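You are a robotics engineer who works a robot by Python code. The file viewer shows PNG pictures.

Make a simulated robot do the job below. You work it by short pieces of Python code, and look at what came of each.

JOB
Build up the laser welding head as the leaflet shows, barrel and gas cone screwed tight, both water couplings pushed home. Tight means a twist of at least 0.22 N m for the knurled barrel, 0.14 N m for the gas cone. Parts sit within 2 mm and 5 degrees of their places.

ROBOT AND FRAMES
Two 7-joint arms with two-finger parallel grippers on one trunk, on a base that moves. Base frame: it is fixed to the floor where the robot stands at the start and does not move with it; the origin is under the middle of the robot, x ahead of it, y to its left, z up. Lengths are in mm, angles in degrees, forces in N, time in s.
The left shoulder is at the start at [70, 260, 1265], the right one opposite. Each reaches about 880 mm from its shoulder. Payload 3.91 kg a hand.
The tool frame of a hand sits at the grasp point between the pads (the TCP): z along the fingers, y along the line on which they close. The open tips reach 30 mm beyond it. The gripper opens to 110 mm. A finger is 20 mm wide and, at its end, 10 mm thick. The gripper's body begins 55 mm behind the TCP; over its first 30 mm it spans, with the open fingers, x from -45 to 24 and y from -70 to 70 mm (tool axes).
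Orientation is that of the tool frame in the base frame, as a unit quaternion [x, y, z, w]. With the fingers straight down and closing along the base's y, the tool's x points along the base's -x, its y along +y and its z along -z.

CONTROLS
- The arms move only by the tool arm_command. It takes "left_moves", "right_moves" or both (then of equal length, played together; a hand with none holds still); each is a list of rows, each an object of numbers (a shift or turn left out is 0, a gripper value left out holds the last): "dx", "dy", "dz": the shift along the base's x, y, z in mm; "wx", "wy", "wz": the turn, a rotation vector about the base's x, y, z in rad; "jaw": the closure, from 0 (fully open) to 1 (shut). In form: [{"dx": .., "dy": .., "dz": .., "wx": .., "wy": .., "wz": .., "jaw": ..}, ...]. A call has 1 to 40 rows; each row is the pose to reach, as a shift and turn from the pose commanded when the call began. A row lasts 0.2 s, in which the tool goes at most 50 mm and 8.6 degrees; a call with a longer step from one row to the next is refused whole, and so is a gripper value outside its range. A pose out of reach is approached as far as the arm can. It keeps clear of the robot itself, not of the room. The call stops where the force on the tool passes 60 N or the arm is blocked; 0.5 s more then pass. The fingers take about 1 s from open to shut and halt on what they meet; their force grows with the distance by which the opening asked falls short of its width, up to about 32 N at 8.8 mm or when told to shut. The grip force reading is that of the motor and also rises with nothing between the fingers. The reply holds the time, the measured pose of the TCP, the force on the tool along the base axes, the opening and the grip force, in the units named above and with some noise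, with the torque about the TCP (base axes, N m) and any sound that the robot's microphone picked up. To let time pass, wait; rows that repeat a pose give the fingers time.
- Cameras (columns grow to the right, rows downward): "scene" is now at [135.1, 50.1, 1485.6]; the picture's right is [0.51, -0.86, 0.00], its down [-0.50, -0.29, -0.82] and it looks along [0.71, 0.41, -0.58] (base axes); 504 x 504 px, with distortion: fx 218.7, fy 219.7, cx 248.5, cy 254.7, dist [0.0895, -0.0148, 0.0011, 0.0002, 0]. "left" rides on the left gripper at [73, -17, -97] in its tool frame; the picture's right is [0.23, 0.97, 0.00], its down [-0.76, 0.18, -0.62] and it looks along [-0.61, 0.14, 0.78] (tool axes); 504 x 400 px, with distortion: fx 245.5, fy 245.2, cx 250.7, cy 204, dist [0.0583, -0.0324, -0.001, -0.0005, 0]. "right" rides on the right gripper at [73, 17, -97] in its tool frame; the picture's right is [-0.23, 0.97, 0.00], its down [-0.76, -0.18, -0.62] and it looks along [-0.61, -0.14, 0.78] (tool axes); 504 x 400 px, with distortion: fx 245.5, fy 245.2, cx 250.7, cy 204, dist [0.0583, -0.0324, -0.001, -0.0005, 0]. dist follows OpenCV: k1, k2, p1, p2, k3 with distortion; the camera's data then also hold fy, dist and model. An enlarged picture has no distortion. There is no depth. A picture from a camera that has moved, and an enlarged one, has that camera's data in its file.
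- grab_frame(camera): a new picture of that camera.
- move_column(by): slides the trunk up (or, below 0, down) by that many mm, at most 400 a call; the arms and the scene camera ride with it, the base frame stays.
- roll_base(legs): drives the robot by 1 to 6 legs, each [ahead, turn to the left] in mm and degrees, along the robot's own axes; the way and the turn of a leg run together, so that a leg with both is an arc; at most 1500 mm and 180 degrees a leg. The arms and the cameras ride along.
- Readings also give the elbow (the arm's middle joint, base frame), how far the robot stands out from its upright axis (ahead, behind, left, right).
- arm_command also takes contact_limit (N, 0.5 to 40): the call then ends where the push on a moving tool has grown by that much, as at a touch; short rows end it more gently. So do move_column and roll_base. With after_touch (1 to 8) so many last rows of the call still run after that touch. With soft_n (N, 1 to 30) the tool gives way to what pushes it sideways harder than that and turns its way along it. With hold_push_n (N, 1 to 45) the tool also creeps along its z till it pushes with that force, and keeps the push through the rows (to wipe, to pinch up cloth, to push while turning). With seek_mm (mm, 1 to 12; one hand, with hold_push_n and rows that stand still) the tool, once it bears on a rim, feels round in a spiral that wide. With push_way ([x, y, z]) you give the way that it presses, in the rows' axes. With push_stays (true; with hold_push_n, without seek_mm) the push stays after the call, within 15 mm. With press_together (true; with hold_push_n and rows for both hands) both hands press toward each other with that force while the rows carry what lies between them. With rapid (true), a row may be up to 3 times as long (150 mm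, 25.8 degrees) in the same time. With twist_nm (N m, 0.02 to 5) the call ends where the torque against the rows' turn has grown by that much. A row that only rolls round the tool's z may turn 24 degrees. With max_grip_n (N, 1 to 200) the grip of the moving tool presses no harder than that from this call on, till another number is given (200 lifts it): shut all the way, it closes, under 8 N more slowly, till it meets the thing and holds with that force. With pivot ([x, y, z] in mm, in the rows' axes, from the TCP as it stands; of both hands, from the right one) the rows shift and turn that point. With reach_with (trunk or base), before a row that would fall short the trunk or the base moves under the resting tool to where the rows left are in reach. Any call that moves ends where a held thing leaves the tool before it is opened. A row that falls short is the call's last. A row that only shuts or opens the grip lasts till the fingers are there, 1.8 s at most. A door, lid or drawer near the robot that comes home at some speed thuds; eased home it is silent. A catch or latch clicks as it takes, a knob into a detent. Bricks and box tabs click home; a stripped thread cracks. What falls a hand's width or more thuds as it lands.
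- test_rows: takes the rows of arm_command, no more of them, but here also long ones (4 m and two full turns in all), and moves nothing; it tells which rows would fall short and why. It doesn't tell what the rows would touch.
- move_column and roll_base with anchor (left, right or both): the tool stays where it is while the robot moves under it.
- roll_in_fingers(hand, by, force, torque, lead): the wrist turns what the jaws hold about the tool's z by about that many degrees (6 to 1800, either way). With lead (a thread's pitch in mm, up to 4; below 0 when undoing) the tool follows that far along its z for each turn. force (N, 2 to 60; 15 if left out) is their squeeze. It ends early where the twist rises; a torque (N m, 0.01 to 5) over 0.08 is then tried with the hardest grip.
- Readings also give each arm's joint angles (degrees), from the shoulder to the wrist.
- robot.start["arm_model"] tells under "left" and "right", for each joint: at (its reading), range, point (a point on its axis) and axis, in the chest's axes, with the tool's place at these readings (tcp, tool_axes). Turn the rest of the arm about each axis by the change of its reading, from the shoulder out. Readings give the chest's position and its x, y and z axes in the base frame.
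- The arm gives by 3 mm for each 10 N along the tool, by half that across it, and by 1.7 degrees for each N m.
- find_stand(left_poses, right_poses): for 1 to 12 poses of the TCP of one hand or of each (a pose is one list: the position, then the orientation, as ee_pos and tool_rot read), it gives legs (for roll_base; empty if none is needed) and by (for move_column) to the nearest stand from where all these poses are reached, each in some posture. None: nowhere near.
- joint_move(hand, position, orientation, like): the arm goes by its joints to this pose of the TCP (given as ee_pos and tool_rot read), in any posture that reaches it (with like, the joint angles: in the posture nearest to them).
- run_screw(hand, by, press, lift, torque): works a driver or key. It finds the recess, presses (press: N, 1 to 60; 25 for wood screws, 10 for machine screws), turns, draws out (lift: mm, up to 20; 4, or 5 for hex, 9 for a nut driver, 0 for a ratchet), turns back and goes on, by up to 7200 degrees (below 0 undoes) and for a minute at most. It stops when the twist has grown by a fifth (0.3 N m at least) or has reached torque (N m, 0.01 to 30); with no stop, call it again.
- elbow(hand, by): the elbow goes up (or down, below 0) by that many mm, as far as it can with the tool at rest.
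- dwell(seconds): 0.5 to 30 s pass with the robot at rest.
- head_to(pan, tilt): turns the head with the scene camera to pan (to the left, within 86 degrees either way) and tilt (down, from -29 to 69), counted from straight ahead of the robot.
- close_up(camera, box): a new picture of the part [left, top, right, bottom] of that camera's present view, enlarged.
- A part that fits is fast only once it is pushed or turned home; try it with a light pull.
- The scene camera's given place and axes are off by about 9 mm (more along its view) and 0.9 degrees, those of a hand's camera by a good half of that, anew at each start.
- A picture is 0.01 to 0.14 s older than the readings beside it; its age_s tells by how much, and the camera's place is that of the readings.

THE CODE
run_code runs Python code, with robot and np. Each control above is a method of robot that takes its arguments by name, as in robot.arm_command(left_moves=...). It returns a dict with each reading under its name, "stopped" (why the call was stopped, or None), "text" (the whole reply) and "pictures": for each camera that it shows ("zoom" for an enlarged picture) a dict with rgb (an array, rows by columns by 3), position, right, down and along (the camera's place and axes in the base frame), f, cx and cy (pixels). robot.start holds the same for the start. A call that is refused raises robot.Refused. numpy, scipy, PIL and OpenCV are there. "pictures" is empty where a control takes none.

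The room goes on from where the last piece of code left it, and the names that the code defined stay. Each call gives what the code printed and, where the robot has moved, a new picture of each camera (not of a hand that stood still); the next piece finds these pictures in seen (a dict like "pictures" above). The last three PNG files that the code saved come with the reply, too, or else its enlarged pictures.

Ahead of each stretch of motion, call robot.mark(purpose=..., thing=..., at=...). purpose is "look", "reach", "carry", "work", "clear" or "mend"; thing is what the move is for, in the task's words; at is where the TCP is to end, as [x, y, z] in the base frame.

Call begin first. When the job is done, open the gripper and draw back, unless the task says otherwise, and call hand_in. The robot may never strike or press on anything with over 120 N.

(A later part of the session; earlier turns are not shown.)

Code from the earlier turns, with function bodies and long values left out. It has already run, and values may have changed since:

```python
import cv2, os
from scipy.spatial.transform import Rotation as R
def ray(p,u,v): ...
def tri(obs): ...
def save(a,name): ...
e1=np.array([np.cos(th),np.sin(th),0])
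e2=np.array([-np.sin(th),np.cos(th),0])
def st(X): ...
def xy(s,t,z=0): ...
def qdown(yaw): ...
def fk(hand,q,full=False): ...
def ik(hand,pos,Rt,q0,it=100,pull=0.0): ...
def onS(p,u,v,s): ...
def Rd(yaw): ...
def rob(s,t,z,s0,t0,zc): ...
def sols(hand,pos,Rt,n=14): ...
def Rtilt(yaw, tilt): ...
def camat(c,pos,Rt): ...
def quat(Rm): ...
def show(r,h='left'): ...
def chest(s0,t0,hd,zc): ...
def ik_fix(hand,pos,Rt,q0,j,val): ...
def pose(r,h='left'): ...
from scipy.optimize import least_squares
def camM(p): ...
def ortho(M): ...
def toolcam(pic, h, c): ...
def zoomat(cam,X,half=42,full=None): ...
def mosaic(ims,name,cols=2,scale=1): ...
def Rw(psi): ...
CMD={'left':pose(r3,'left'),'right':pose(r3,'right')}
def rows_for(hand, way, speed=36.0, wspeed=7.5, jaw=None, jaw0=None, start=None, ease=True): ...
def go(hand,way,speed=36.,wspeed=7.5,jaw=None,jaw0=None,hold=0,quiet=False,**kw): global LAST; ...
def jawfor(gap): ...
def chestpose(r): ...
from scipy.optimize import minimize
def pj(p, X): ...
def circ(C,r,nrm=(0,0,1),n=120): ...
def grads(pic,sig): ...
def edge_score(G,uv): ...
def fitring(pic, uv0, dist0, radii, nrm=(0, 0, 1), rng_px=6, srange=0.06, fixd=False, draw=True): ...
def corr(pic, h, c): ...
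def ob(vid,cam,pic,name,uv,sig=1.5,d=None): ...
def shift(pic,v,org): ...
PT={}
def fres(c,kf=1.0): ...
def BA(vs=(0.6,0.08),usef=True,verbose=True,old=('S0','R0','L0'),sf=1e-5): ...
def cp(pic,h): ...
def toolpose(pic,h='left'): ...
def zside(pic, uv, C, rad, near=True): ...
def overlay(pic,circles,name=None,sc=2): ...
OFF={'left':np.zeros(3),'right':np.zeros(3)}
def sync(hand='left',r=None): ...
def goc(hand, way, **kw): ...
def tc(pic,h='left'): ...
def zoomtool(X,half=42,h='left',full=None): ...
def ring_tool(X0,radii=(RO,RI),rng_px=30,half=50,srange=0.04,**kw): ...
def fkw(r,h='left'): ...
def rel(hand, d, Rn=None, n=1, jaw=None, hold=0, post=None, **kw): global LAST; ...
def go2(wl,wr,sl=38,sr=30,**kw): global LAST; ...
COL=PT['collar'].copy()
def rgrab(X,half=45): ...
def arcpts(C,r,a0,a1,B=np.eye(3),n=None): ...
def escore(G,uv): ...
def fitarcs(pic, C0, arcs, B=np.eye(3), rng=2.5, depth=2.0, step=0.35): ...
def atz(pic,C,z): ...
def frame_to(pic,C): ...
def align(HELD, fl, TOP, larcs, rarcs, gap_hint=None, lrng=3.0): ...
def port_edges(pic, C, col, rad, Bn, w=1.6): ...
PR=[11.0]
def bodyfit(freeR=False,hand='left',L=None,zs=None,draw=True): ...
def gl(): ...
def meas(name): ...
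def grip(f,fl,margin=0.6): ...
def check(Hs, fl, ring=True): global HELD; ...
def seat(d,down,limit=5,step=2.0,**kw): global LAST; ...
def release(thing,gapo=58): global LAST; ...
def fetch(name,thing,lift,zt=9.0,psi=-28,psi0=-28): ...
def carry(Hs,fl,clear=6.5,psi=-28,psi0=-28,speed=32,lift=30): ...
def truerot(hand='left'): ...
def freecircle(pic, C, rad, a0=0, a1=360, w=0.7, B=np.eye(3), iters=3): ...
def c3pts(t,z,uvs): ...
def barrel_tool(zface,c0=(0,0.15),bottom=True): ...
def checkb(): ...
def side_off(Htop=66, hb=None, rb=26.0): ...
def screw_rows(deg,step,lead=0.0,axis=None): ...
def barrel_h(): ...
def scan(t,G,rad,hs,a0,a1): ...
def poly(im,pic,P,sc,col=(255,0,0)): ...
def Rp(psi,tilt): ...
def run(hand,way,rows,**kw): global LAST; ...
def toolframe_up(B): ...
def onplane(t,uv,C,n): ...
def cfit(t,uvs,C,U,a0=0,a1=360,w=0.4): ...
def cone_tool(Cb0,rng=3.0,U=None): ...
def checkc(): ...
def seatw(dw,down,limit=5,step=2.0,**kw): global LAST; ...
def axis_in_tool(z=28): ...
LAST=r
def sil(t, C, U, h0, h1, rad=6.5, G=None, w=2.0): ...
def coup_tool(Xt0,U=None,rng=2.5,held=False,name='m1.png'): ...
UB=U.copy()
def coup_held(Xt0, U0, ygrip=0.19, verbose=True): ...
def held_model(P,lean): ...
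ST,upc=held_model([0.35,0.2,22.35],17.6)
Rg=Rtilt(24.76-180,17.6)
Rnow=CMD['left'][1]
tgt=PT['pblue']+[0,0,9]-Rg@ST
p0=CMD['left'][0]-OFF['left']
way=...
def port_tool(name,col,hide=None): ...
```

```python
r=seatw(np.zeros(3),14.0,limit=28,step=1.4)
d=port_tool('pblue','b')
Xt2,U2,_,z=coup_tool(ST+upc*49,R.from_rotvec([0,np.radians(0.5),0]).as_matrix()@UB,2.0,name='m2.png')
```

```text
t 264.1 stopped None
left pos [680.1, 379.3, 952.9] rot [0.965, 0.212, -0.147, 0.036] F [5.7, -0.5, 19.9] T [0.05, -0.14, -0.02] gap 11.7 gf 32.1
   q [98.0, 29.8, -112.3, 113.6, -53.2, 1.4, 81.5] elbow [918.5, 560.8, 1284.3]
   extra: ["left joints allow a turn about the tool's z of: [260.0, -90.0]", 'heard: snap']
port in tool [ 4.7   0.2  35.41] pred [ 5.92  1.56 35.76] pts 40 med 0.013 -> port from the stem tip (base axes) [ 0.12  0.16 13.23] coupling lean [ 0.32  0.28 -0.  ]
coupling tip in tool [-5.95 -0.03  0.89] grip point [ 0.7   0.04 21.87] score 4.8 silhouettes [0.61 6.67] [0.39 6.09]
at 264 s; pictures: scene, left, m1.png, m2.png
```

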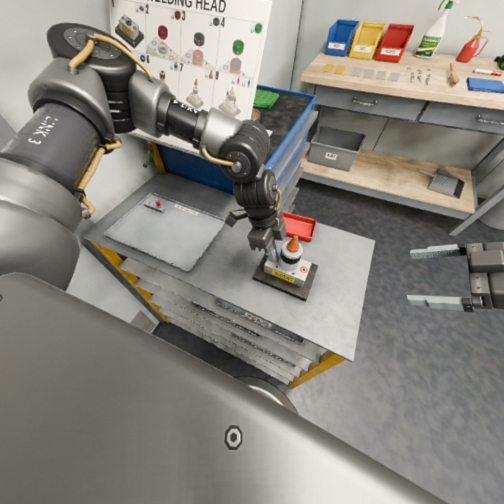

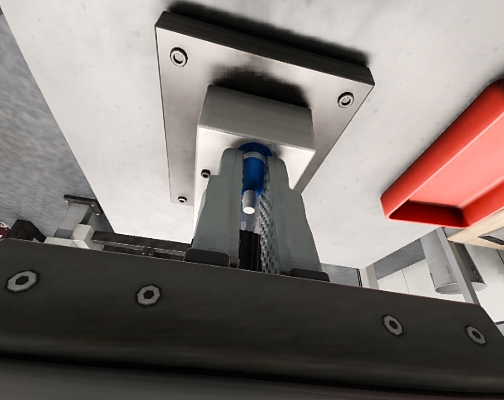

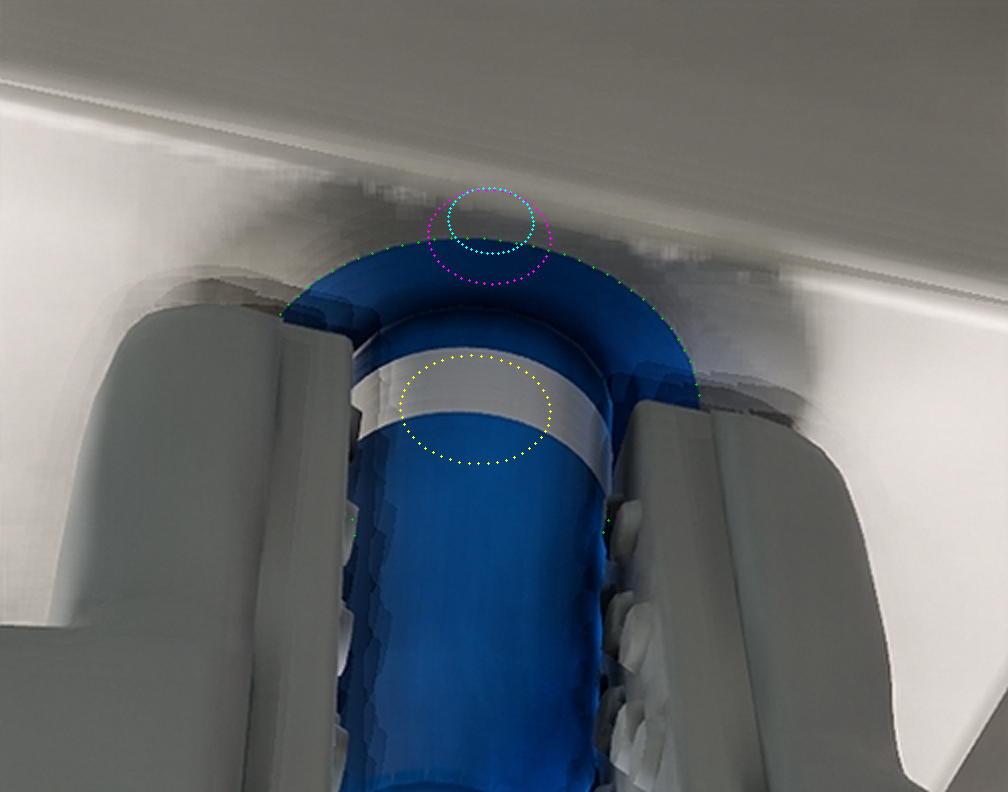

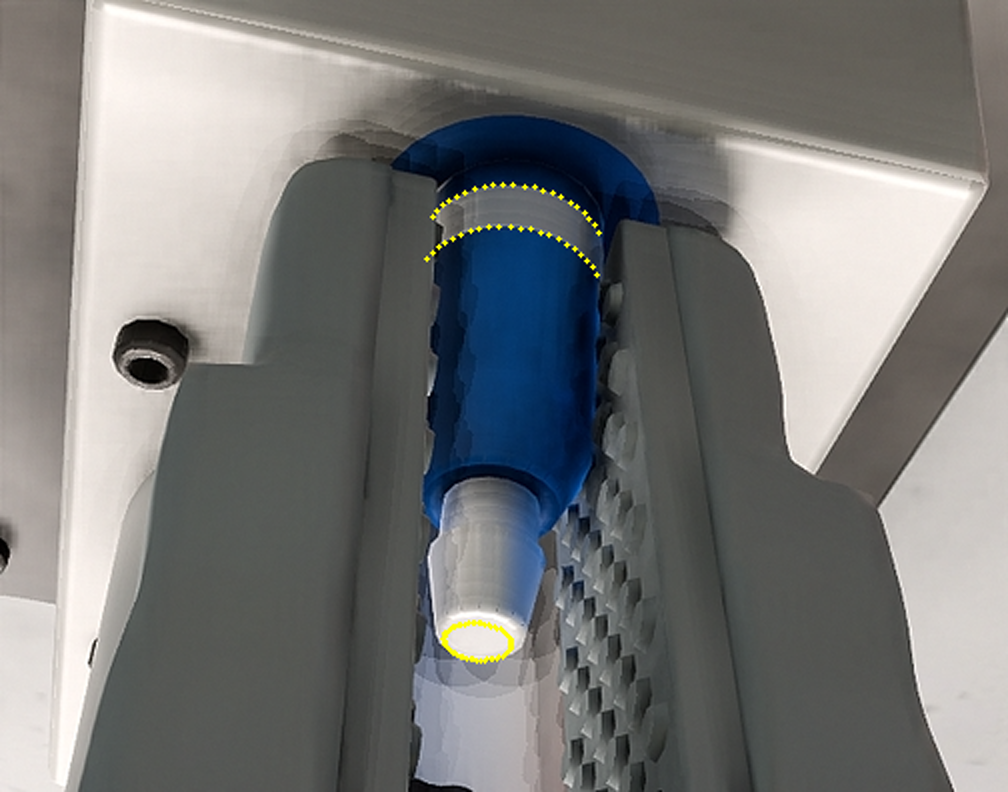

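```python
r=rel('left',[0,0,9.0],n=3,hold=1)
d=port_tool('pblue','b')
```

```text
t 265.0 stopped None
left pos [680.0, 379.2, 952.9] rot [0.966, 0.213, -0.145, 0.035] F [2.6, -2.2, 0.7] T [-0.08, -0.14, 0.04] gap 11.7 gf 31.6
   q [98.1, 29.8, -112.2, 113.9, -53.5, 1.4, 82.0] elbow [918.5, 560.8, 1284.3]
   extra: ["left joints allow a turn about the tool's z of: [260.0, -90.0]"]
   cam-TCP [680.84 378.72 953.43] moved [-0.56  0.39  1.2 ] asked [0. 0. 9.] tilt [-0.07 -0.38  0.17]
port in tool [ 4.73  0.21 35.38] pred [ 6.2   1.95 36.28] pts 40 med 0.013 -> port from the stem tip (base axes) [ 0.13  0.11 13.26] coupling lean [ 0.06  0.38 -0.  ]
at 265 s; pictures: scene, m1.png
```

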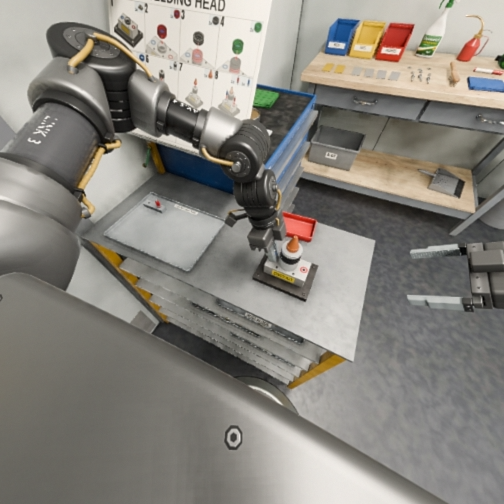

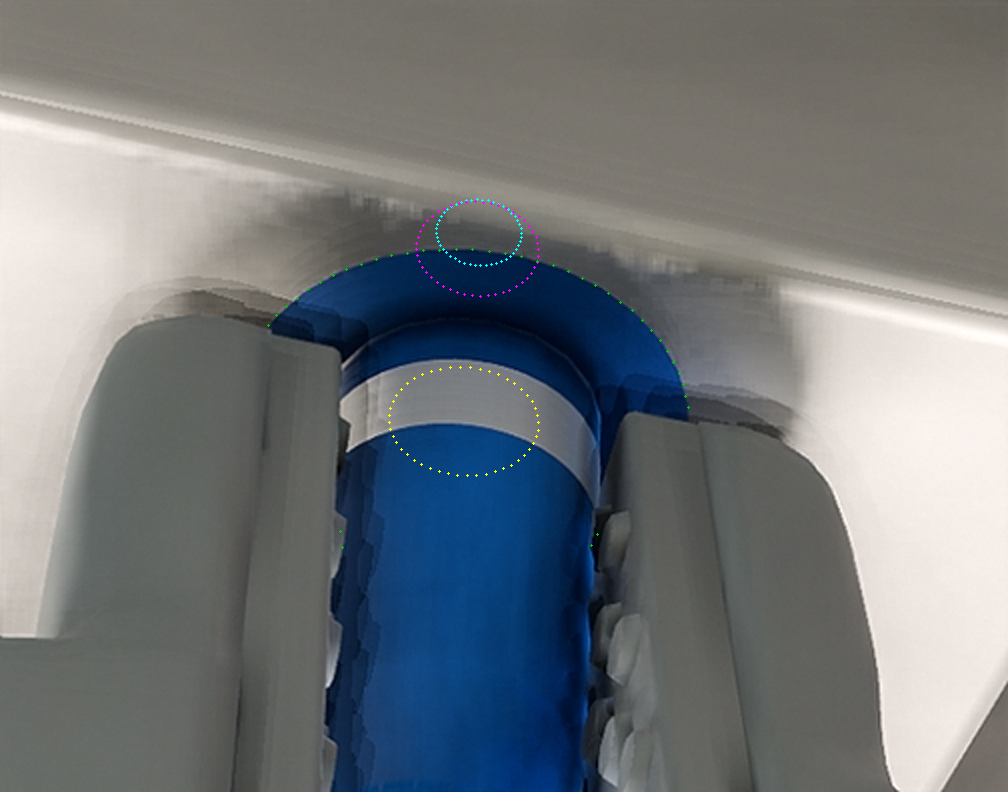

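```python
r=rel('left',[0,0,2.2],n=1,hold=2)
d=port_tool('pblue','b')
```

```text
t 265.7 stopped None
left pos [680.1, 379.0, 952.9] rot [0.966, 0.213, -0.146, 0.033] F [1.6, -0.8, -8.8] T [0.01, -0.11, 0.03] gap 11.7 gf 32.6
   q [98.0, 29.7, -112.1, 113.8, -53.6, 1.6, 81.9] elbow [918.5, 560.8, 1284.3]
   extra: ["left joints allow a turn about the tool's z of: [260.0, -90.0]"]
   cam-TCP [681.28 377.62 952.07] moved [ 0.44 -1.1  -1.36] asked [0.  0.  2.2] tilt [ 0.11 -0.3   0.11]
port in tool [ 4.63  0.18 35.6 ] pred [ 6.02  1.37 35.61] pts 40 med 0.014 -> port from the stem tip (base axes) [-0.01  0.03 13.07] coupling lean [-0.11  0.3   0.  ]
at 266 s; pictures: scene, m1.png
```

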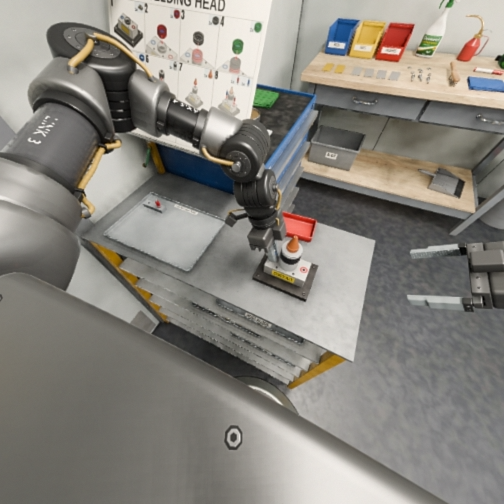

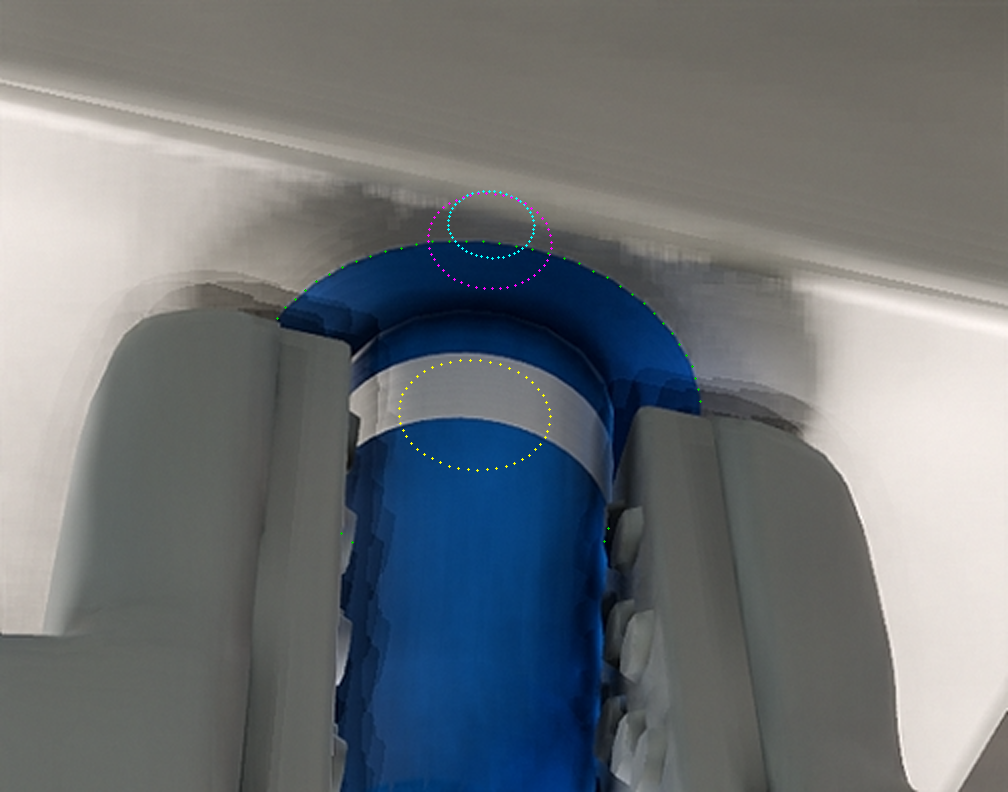

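```python
robot.mark(purpose='clear',thing='blue water coupling',at=[float(v) for v in pose(LAST)[0]+e1*30+[0,0,40]])
r=robot.arm_command(left_moves=[dict(jaw=jawfor(30))]); LAST=r; show(r)
truerot(); CMD['left']=(0.5*(pose(LAST)[0]+toolpose(gl())[0]),CMD['left'][1]); OFF['left']=np.zeros(3)
Rr_=Rp(-65,17); GP=np.array([0.3,0.2,23.3]); gr=PT['cred']+[0,0,0.3]-[0,0,22]-Rr_@GP; stop=gr-Rr_[:,2]*3+[0,0,2]
p0,R0=CMD['left']
way=[(p0+e1*14+[0,0,26],R0),(p0+e1*50+[0,0,46],R0),(xy(1120,45,990),Rp(-70,17)),(stop-Rr_[:,2]*38+[0,0,12]+e2*4,Rr_),(stop-Rr_[:,2]*18+[0,0,5],Rr_)]
a=rows_for('left',way,34,8.0)
last=a[-1]; dlt=stop-way[-1][0]
a+=[dict(last,dx=last['dx']+float(dlt[0]*k),dy=last['dy']+float(dlt[1]*k),dz=last['dz']+float(dlt[2]*k)) for k in (0.4,0.75,1,1)]
tr=robot.test_rows(left_moves=a)['text']; print(len(a),tr); assert 'every row is in reach' in tr
robot.mark(purpose='reach',thing='red water coupling',at=[float(v) for v in gr])
r=run('left',[(stop,Rr_)],a)
p,B=toolpose(gl()); Xt,U,B,z=coup_tool(B.T@(PT['cred']-0.5*(p+pose(r)[0])))
```

```text
t 267.4 stopped None
left pos [681.0, 376.3, 951.5] rot [0.966, 0.213, -0.145, 0.033] F [0.1, 0.4, 0.4] T [0.01, 0.0, 0.0] gap 29.5 gf 0.0
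   q [98.0, 29.6, -112.1, 113.5, -53.7, 1.6, 81.8] elbow [919.6, 557.8, 1285.3]
   extra: ["left joints allow a turn about the tool's z of: [260.0, -90.0]"]
21 every row is in reach
t 271.7 stopped None
left pos [1112.1, 523.9, 920.8] rot [0.894, 0.42, -0.138, 0.065] F [0.5, 0.1, 0.2] T [-0.01, -0.01, 0.01] gap 29.5 gf 0.1
   q [96.7, 62.1, -121.9, 64.3, -58.0, 28.9, 32.4] elbow [999.4, 752.3, 1256.0]
   extra: ["left joints allow a turn about the tool's z of: [210.0, -150.0]"]
   cam-TCP [1113.83  523.69  921.56] miss [0.9  2.33 2.91] tilt [-0.46  0.32 -0.23] elbow [1225.04  253.04 1256.  ]
coupling tip in tool [-7.75  1.28 11.71] grip point [-1.11  1.26 32.69] score 4.9 silhouettes [-0.03  6.49] [0.   6.44]
at 272 s; pictures: scene, left, m1.png
```

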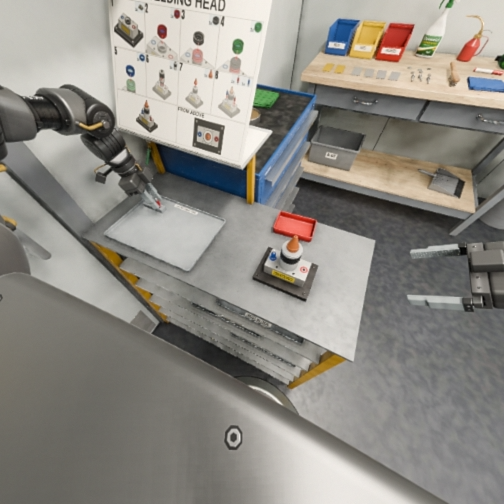

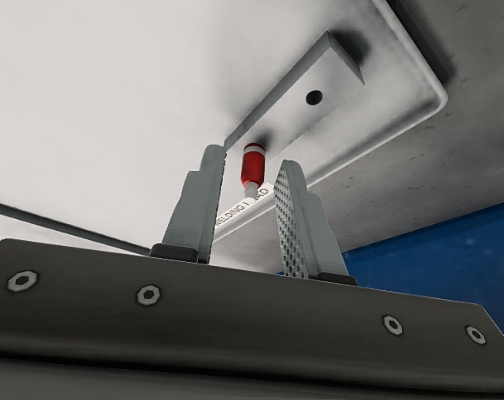

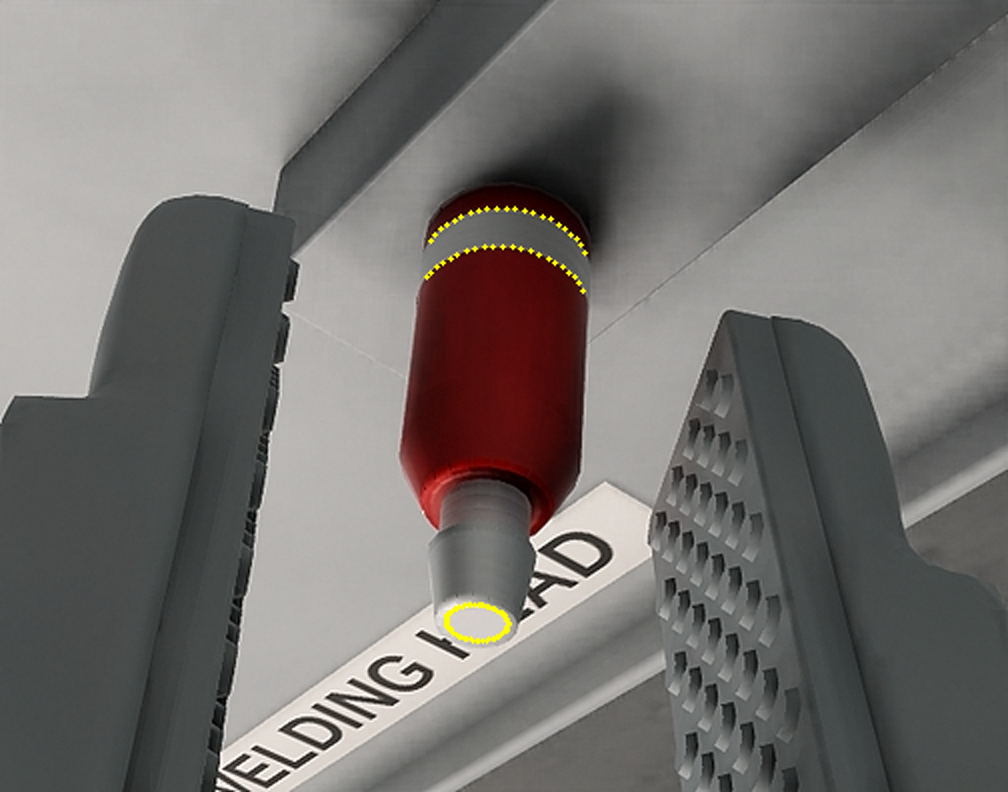

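```python
B=CMD['left'][1]
r=rel('left',B@np.array([-1.4,1.0,8.0]),n=2,post=[1.0])
Xt,U,B,z=coup_tool(np.array([0.3,0.2,24.3])+U[:,2]*22,name='m2.png')
assert LAST['left_finger_gap']>10.5
UB=U.copy()
robot.mark(purpose='carry',thing='red water coupling',at=[float(v) for v in PT['pred']+[0,0,36]])
r=rel('left',[0,0,22],n=4,contact_limit=20)
Xt,U,Uc,t2,G2=coup_held(Xt,UB); up=U[:,2]; print(Xt,up,Xt-up*22,Xt-up*49,np.degrees(np.arctan2(-UB[0,2],-UB[2,2])))
save(overlay(t2,[(Xt-up*h,rr,up) for h,rr in ((29.35,6.5),(33.4,6.5),(36.2,6.5),(47.8,3.0),(49,2.1))]),'m1.png')
```

```text
t 273.0 stopped None
left pos [1111.6, 520.5, 914.9] rot [0.894, 0.42, -0.138, 0.065] F [0.8, 0.6, 0.2] T [0.01, 0.0, 0.05] gap 11.8 gf 32.4
   q [95.5, 61.5, -121.5, 64.0, -57.1, 28.8, 32.9] elbow [999.8, 747.3, 1253.6]
   extra: ["left joints allow a turn about the tool's z of: [210.0, -150.0]"]
   cam-TCP [1110.75  519.52  914.42] moved [-3.08 -4.17 -7.13] asked [-1.56 -3.48 -7.24] tilt [-0.39  0.41 -0.28]
coupling tip in tool [-6.34  0.4   5.65] grip point [ 0.3   0.42 26.62] score 4.7 silhouettes [-0.44  6.8 ] [0.4  6.14]
t 274.3 stopped None
left pos [1111.5, 519.1, 936.5] rot [0.894, 0.42, -0.138, 0.065] F [-0.1, 0.2, 0.5] T [-0.01, 0.02, 0.02] gap 11.8 gf 32.4
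   q [98.6, 62.0, -121.4, 64.8, -60.4, 28.7, 32.3] elbow [999.1, 754.6, 1261.9]
   extra: ["left joints allow a turn about the tool's z of: [210.0, -150.0]"]
   cam-TCP [1112.37  518.03  937.58] moved [ 1.62 -1.49 23.16] asked [ 0.  0. 22.] tilt [-0.44  0.26 -0.25]
0 [ 0.37 -1.03 -0.   -1.5 ] 17.67
0.7 [ 0.43 -1.31  1.23 -1.31] 17.67
1.4 [ 0.37 -1.02  0.   -1.5 ] 17.67
2.1 [ 0.37 -1.03 -0.   -1.5 ] 17.67
[-5.96 -0.39  4.63] [-0.3  -0.03 -0.95] [ 0.67  0.19 25.59] [ 8.82  0.9  51.33] 17.560524353805494
at 274 s; pictures: scene, left, m2.png, m1.png
```

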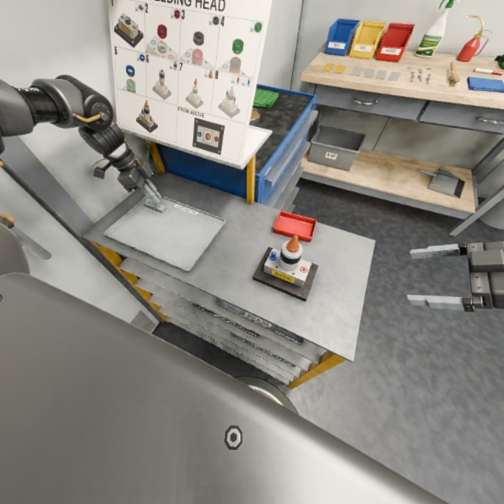

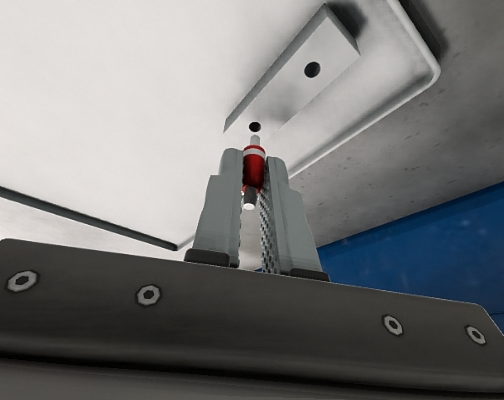

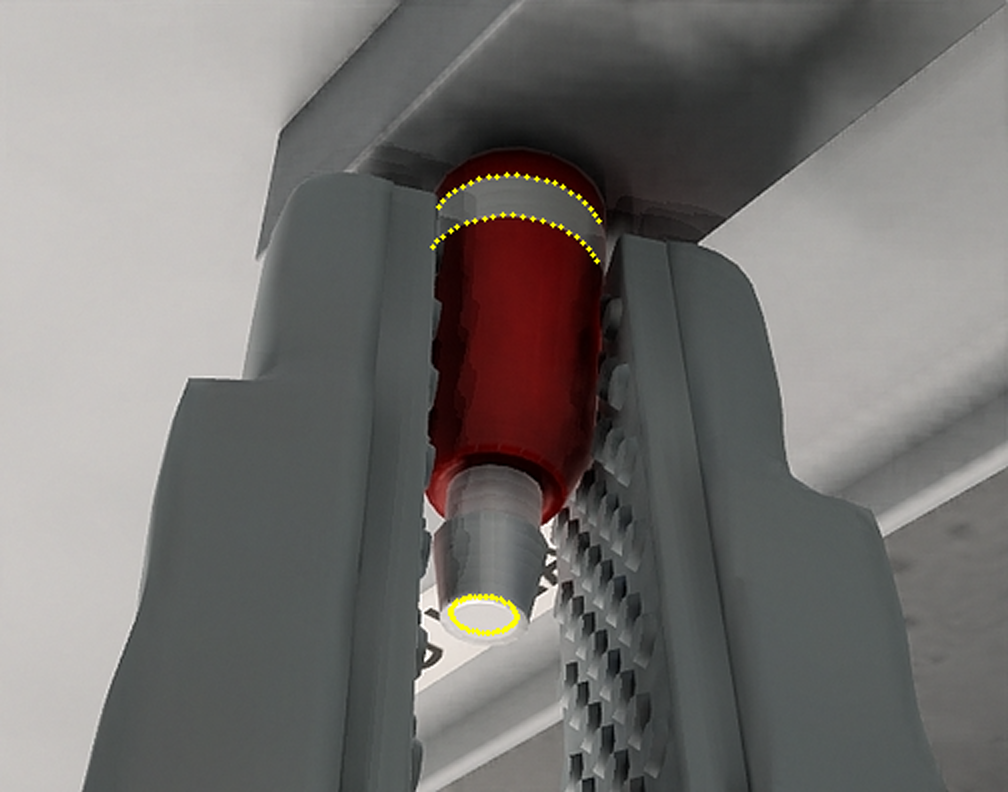

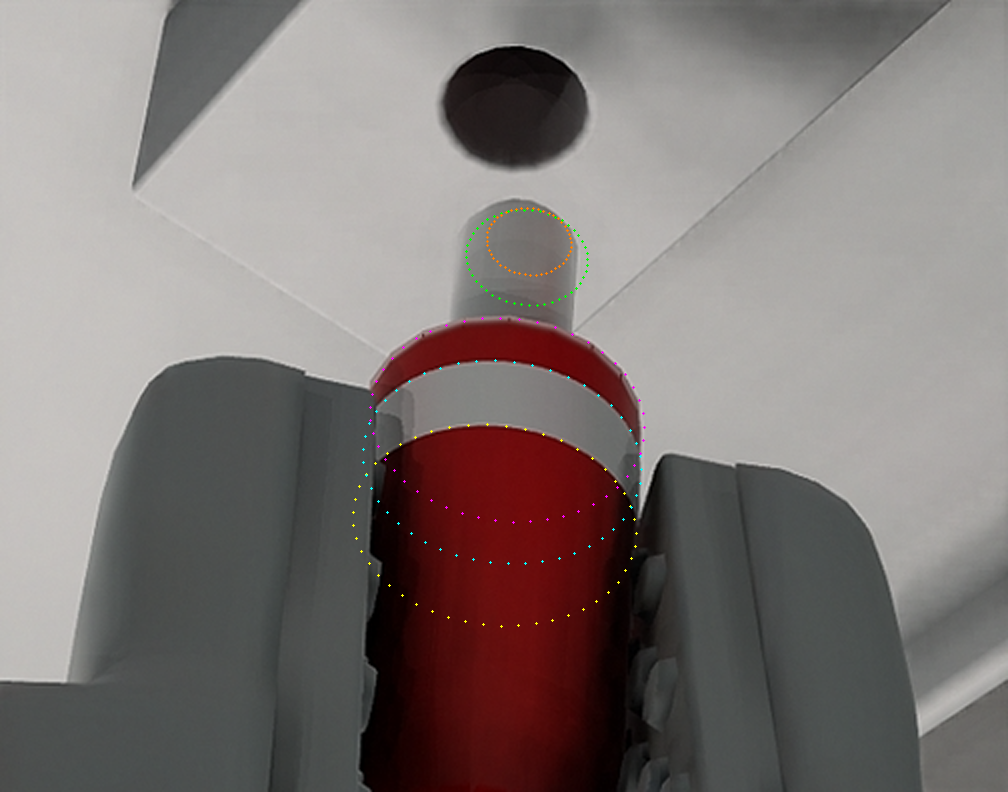

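```python
L=gl(); z1=zoomtool(Xt,42,full=L); z2=zoomtool(Xt-up*40,42,full=L); t1,t2=tc(z1),tc(z2); G1,G2=grads(z1,1.0),grads(z2,1.0)
def parts(x):
    upc=np.array([-np.sin(np.radians(x[2])),0,-np.cos(np.radians(x[2]))]); U=np.array([[np.cos(np.radians(x[2])),0,-np.sin(np.radians(x[2]))],[0,-1,0],upc]).T
    P=np.array([x[0],x[3],x[1]]); Xt=P+upc*22; Uc=U@frame_to(dict(position=U.T@t1['position']),U.T@Xt)
    return Xt,upc,Uc
def sc(x,det=False):
    Xt,upc,Uc=parts(x)
    s=[escore(G2,pj(t2,arcpts(Xt-upc*h,6.5,-50,58,Uc))).mean() for h in (29.35,33.4)]+[escore(G2,pj(t2,arcpts(Xt-upc*48.95,2.15,-50,50,Uc))).mean()]
    s+=[np.mean([escore(G2,pj(t2,np.array([Xt-upc*h+sg*2.95*Uc[:,1] for h in np.linspace(42,47,20)]))).mean() for sg in (1,-1)])]
    s+=[escore(G1,pj(t1,arcpts(Xt,2.1,0,360,Uc))).mean()]
    return s if det else -sum(s)
res_=[]
for dd in (-1,0,1,2,3):
    for ln in (17,18.5):
        x=np.array([0.3-0.5*dd,26.6+0.85*dd-0.3,ln,0.19]); f_=lambda y:sc([y[0],y[1],y[2],0.19])
        s=minimize(f_,x[:3],method='Nelder-Mead',options=dict(initial_simplex=x[:3]+np.vstack([np.zeros(3),np.diag([.2,.2,.5])]),xatol=0.005,fatol=1e-4)); res_.append((s.fun,s.x))
for a in sorted(res_,key=lambda a:a[0])[:4]: print(round(a[0],2),a[1],np.round(sc([*a[1],0.19],True),1))
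x=min(res_,key=lambda a:a[0])[1]; Xt,upc,Uc=parts([*x,0.19])
mosaic([overlay(t2,[(Xt-upc*h,rr,upc) for h,rr in ((29.35,6.5),(33.4,6.5),(36.2,6.5),(47.8,3.0),(49,2.1))],sc=1.5),overlay(t1,[(Xt,2.1,upc)],sc=1.5)],'m1.png')
```

```text
-25.44 [ 1.15 24.49 18.49] [7.2 7.3 5.2 3.5 2.3]
-25.44 [ 1.15 24.49 18.49] [7.2 7.3 5.2 3.5 2.3]
-25.44 [ 1.15 24.49 18.49] [7.2 7.3 5.2 3.5 2.3]
-25.44 [ 1.15 24.49 18.48] [7.2 7.3 5.2 3.5 2.3]
at 274 s; pictures: m1.png
```

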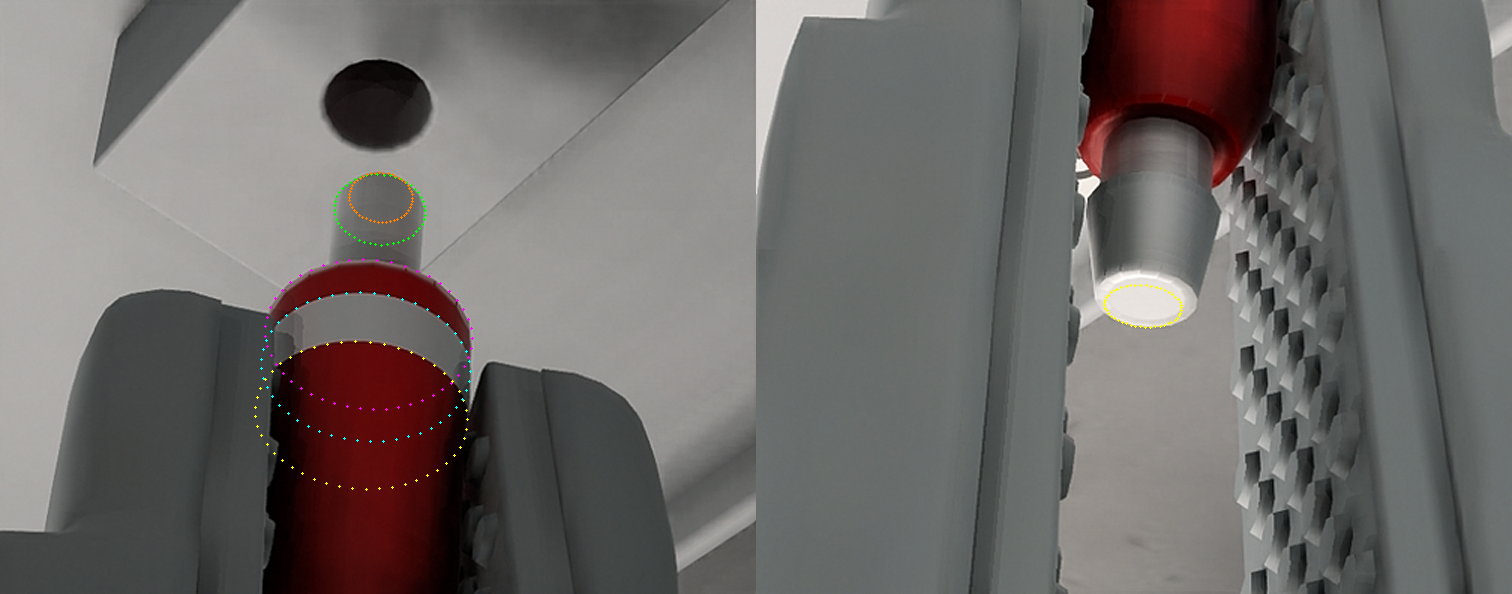

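```python
ST=np.array([9.45,0.2,50.4]); LEAN=18.0; upc=np.array([-np.sin(np.radians(LEAN)),0,-np.cos(np.radians(LEAN))])
def unwrap(rows):
    prev=np.zeros(3)
    for w in rows:
        v=np.array([w['wx'],w['wy'],w['wz']]); n=np.linalg.norm(v)
        if n>1e-6:
            v2=v*(1-2*np.pi/n)
            if np.linalg.norm(v2-prev)<np.linalg.norm(v-prev): v=v2
        w.update(wx=float(v[0]),wy=float(v[1]),wz=float(v[2])); prev=v
    return rows
truerot(); Rnow=CMD['left'][1]; CMD['left']=(0.5*(pose(LAST)[0]+toolpose(gl())[0]),Rnow); OFF['left']=np.zeros(3)
Rg=Rtilt(24.76,LEAN); tgt=PT['pred']+[0,0,10]-Rg@ST; p0=CMD['left'][0]; print(st(tgt))
way=[(p0+e2*12+[0,0,20],Rnow),(xy(1160,55,1000),Rp(-85,17)),(xy(1000,70,1060),Rp(-140,15)),(xy(830,65,1104),Rp(-200,15)),(xy(700,55,1104),Rp(-248,17)),(tgt-e1*26+[0,0,85],Rp(-268,LEAN)),(tgt-e1*18+[0,0,25],Rg),(tgt-e1*4+[0,0,6],Rg)]
a=rows_for('left',way,36,7.8)
last=a[-1]; dlt=tgt-way[-1][0]
a+=[dict(last,dx=last['dx']+float(dlt[0]*k),dy=last['dy']+float(dlt[1]*k),dz=last['dz']+float(dlt[2]*k)) for k in (0.6,1,1,1)]
a=unwrap(a)
# clearances of the hand's corners from the cone, barrel and stand along the rows
pts=np.array([ST]+[[x,y,z] for x in(-10,10) for y in (-17,17) for z in (32,0)]+[[x,y,z] for x in(-45,24) for y in (-70,0,70) for z in (-55,-85)]+[[68+x,-16+y,-87+z] for x in(-22,28) for y in(-24,24) for z in(-30,15)])
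mc=1e9; ms=1e9
for w in a:
    P=p0+np.array([w['dx'],w['dy'],w['dz']])+pts@(R.from_rotvec([w['wx'],w['wy'],w['wz']]).as_matrix()@Rnow).T
    h=P[:,2]-916.7; rr=np.linalg.norm(P[:,:2]-COL[:2],axis=1); prof=np.where(h<72,27,np.interp(h,[72,84,116],[15.5,15.5,4]))
    mc=min(mc,np.min(np.hypot(np.maximum(rr-prof,0),np.maximum(h-116,0))))
    Q=np.array([st(v) for v in P]); m=(Q[:,0]>905)&(Q[:,2]>1040)
    if m.any(): ms=min(ms,(Q[m,1]+86).min())
tr=robot.test_rows(left_moves=a)['text']; print(len(a),tr,'clear of the head',round(mc,1),'of the stand',round(ms,1))
```

```text
[675.4   50.49 977.47]
35 every row is in reach clear of the head 9.1 of the stand 20.3
at 274 s; pictures: scene
```

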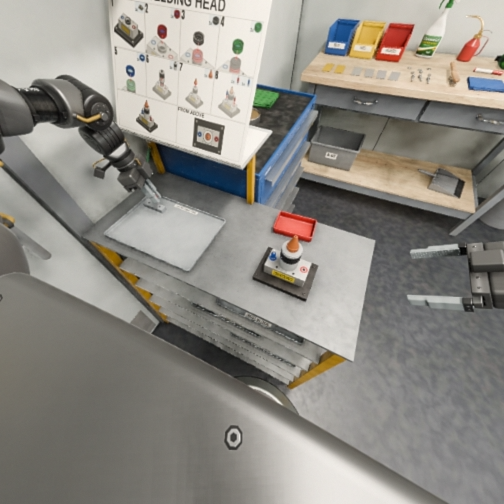

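```python
r=run('left',[(tgt,Rg)],a)
d=port_tool('pred','r')
zr_=rgrab(PT['pred']+[0,0,12],42); save(cv2.resize(zr_['rgb'],None,fx=2,fy=2,interpolation=cv2.INTER_CUBIC),'m2.png')
```

```text
t 281.4 stopped None
left pos [586.2, 335.0, 976.1] rot [-0.212, 0.965, 0.032, 0.15] F [-0.9, 0.6, 0.2] T [-0.01, 0.0, 0.04] gap 11.8 gf 32.2
   q [111.2, -13.9, -125.2, 92.5, -67.1, 22.8, -80.5] elbow [667.3, 436.0, 1361.0]
   extra: ["left joints allow a turn about the tool's z of: [100.0, -250.0]"]
   cam-TCP [588.07 335.36 977.93] miss [-0.97  1.08  0.46] tilt [-0.31  0.33 -0.02] elbow [ 789.62  109.   1361.  ]
port in tool [ 8.48 -1.12 61.15] pred [10.67 -1.26 59.98] pts 79 med 0.013 -> port from the stem tip (base axes) [ 4.35  0.53 -9.95] coupling lean [ 0.31 -0.33  0.  ]
at 281 s; pictures: scene, left, m1.png, m2.png
```

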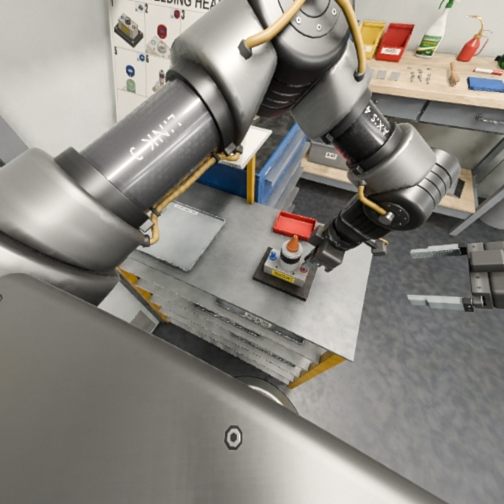

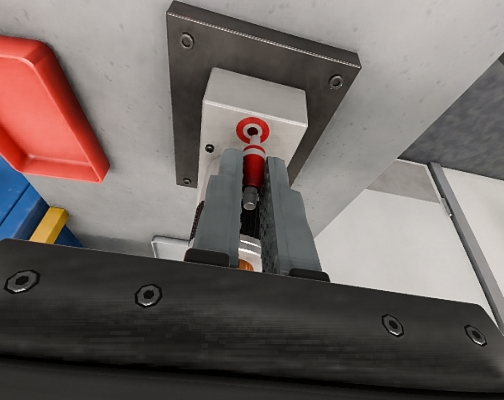

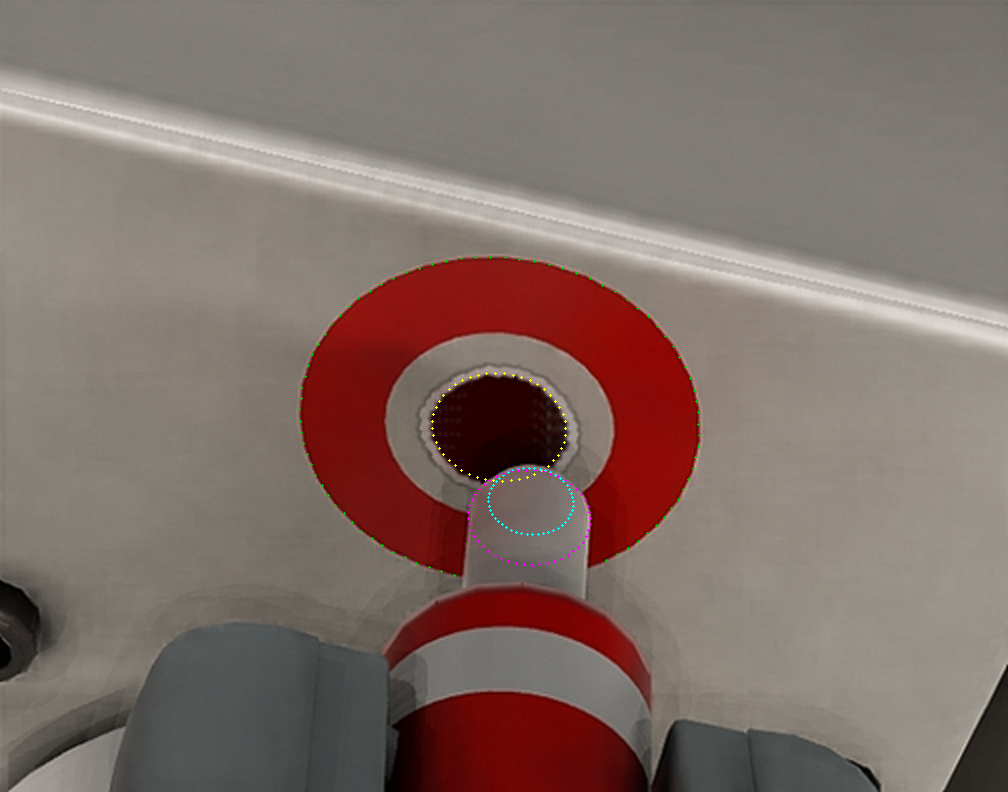

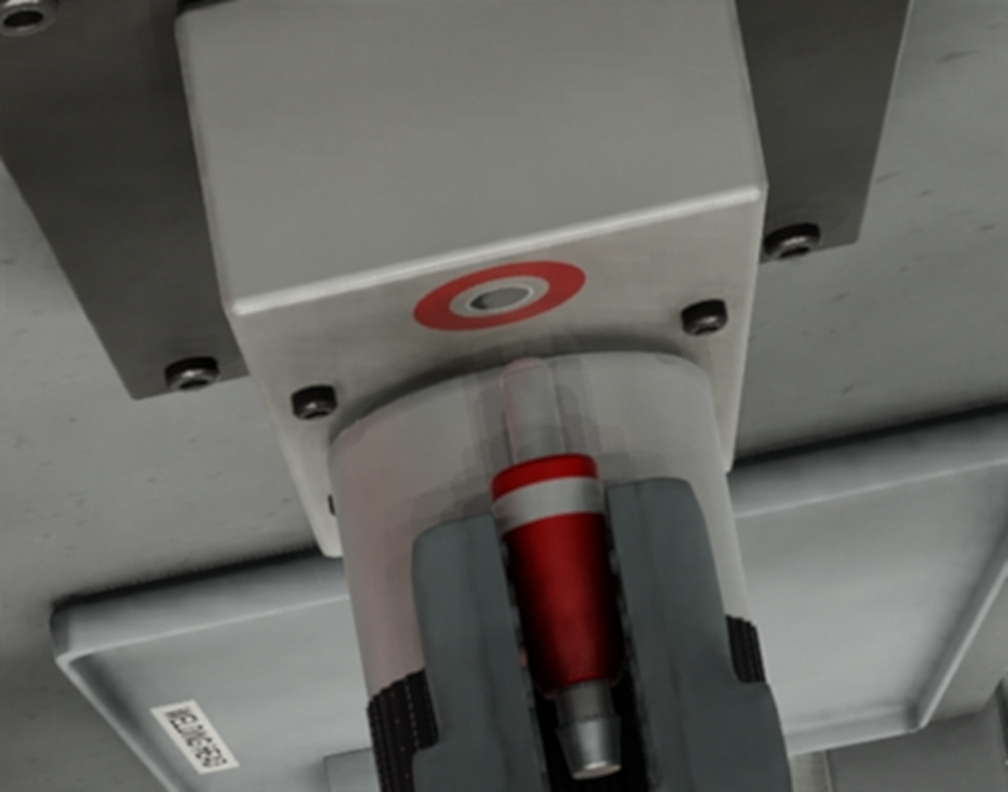

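```python
r=rel('left',[3.5,0.5,-6.6],n=2,hold=1)
d=port_tool('pred','r')
```

```text
t 282.1 stopped None
left pos [591.6, 336.8, 969.9] rot [-0.212, 0.965, 0.032, 0.15] F [-0.6, 0.1, 0.2] T [0.0, 0.0, 0.02] gap 11.8 gf 31.7
   q [110.5, -13.6, -125.7, 92.6, -66.8, 22.0, -80.6] elbow [670.1, 435.1, 1360.7]
   extra: ["left joints allow a turn about the tool's z of: [100.0, -250.0]"]
   cam-TCP [590.53 336.28 970.74] moved [ 2.46  0.92 -7.19] asked [ 3.5  0.5 -6.6] tilt [-0.32  0.45  0.07]
port in tool [10.13 -0.   53.92] pred [12.49 -0.92 52.37] pts 78 med 0.014 -> port from the stem tip (base axes) [ 0.46 -0.02 -3.57] coupling lean [ 0.32 -0.45  0.  ]
at 282 s; pictures: scene, left, m1.png
```

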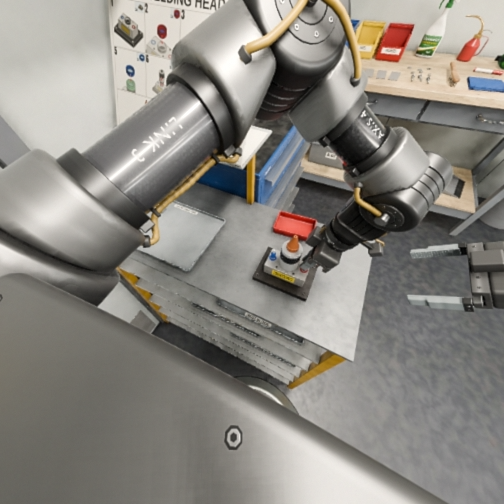

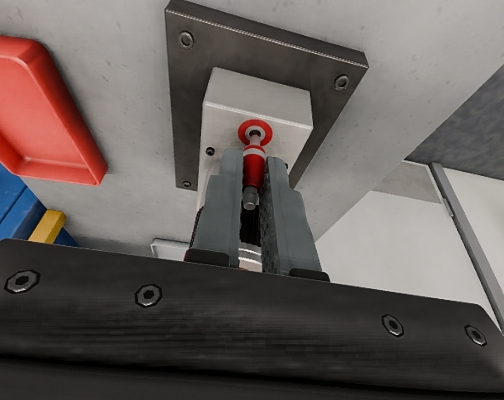

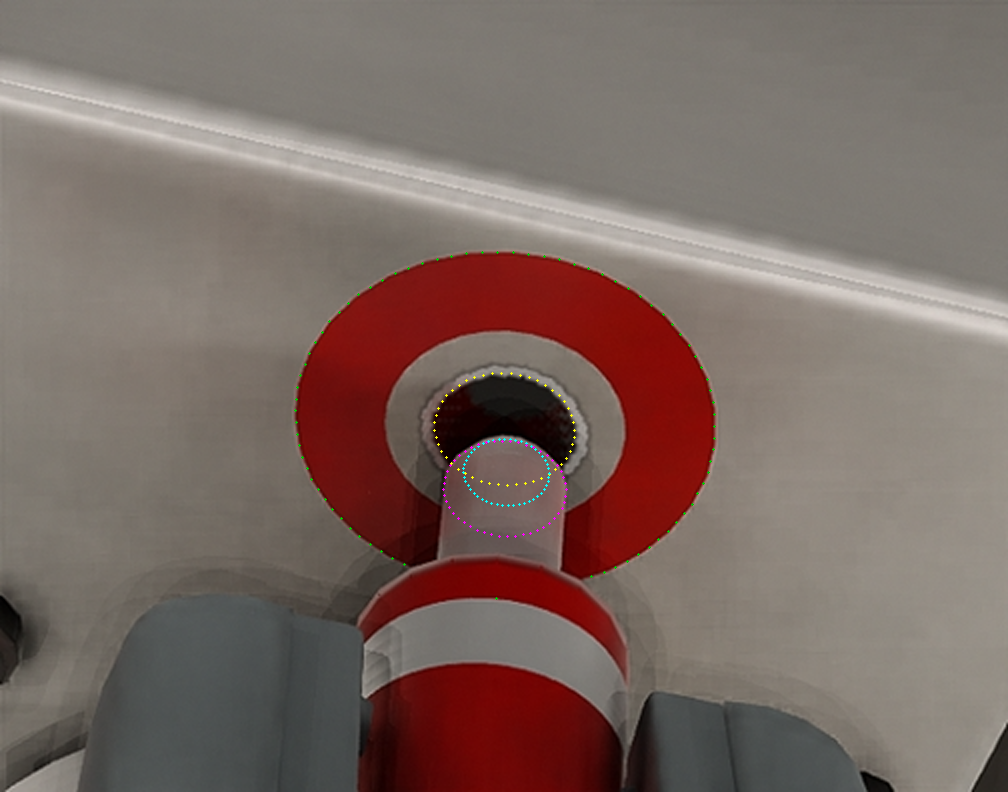

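```python
robot.mark(purpose='work',thing='red water coupling (push it home)',at=[float(v) for v in CMD['left'][0]-[0,0,16.5]])
r=seatw(np.array([0.4,0.0,0]),12.0,limit=6,step=1.9)
d=port_tool('pred','r')
if d[2]>5 and np.linalg.norm(d[:2])<1.2:
    r=seatw(np.zeros(3),(13.2-d[2])+7.5,limit=28,step=1.4)
    d=port_tool('pred','r')
zr_=rgrab(PT['pred']+[0,0,12],42); save(cv2.resize(zr_['rgb'],None,fx=2,fy=2,interpolation=cv2.INTER_CUBIC),'m2.png')
```

```text
t 283.9 stopped None
left pos [590.4, 335.4, 960.3] rot [-0.211, 0.965, 0.033, 0.149] F [0.2, 0.9, 3.8] T [0.05, 0.0, 0.04] gap 11.8 gf 32.0
   q [109.2, -13.8, -126.5, 91.8, -66.4, 21.3, -80.9] elbow [669.1, 432.7, 1349.4]
   extra: ["left joints allow a turn about the tool's z of: [100.0, -250.0]"]
port in tool [ 7.57  0.2  43.76] pred [ 9.08 -0.51 42.87] pts 62 med 0.012 -> port from the stem tip (base axes) [-0.19 -0.11  6.89] coupling lean [ 0.   -0.38  0.  ]
t 286.1 stopped None
left pos [590.7, 335.8, 952.6] rot [-0.213, 0.965, 0.031, 0.152] F [-0.8, 0.8, 22.5] T [0.07, 0.02, 0.0] gap 11.8 gf 31.7
   q [106.3, -13.3, -124.5, 90.3, -70.0, 18.8, -82.2] elbow [674.6, 431.2, 1332.4]
   extra: ["left joints allow a turn about the tool's z of: [100.0, -260.0]", 'heard: snap']
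port in tool [ 5.55  0.19 37.74] pred [ 7.06 -0.45 35.63] pts 48 med 0.015 -> port from the stem tip (base axes) [-0.18 -0.02 13.25] coupling lean [ 0.3  -0.01  0.  ]
at 286 s; pictures: scene, left, m1.png, m2.png
```

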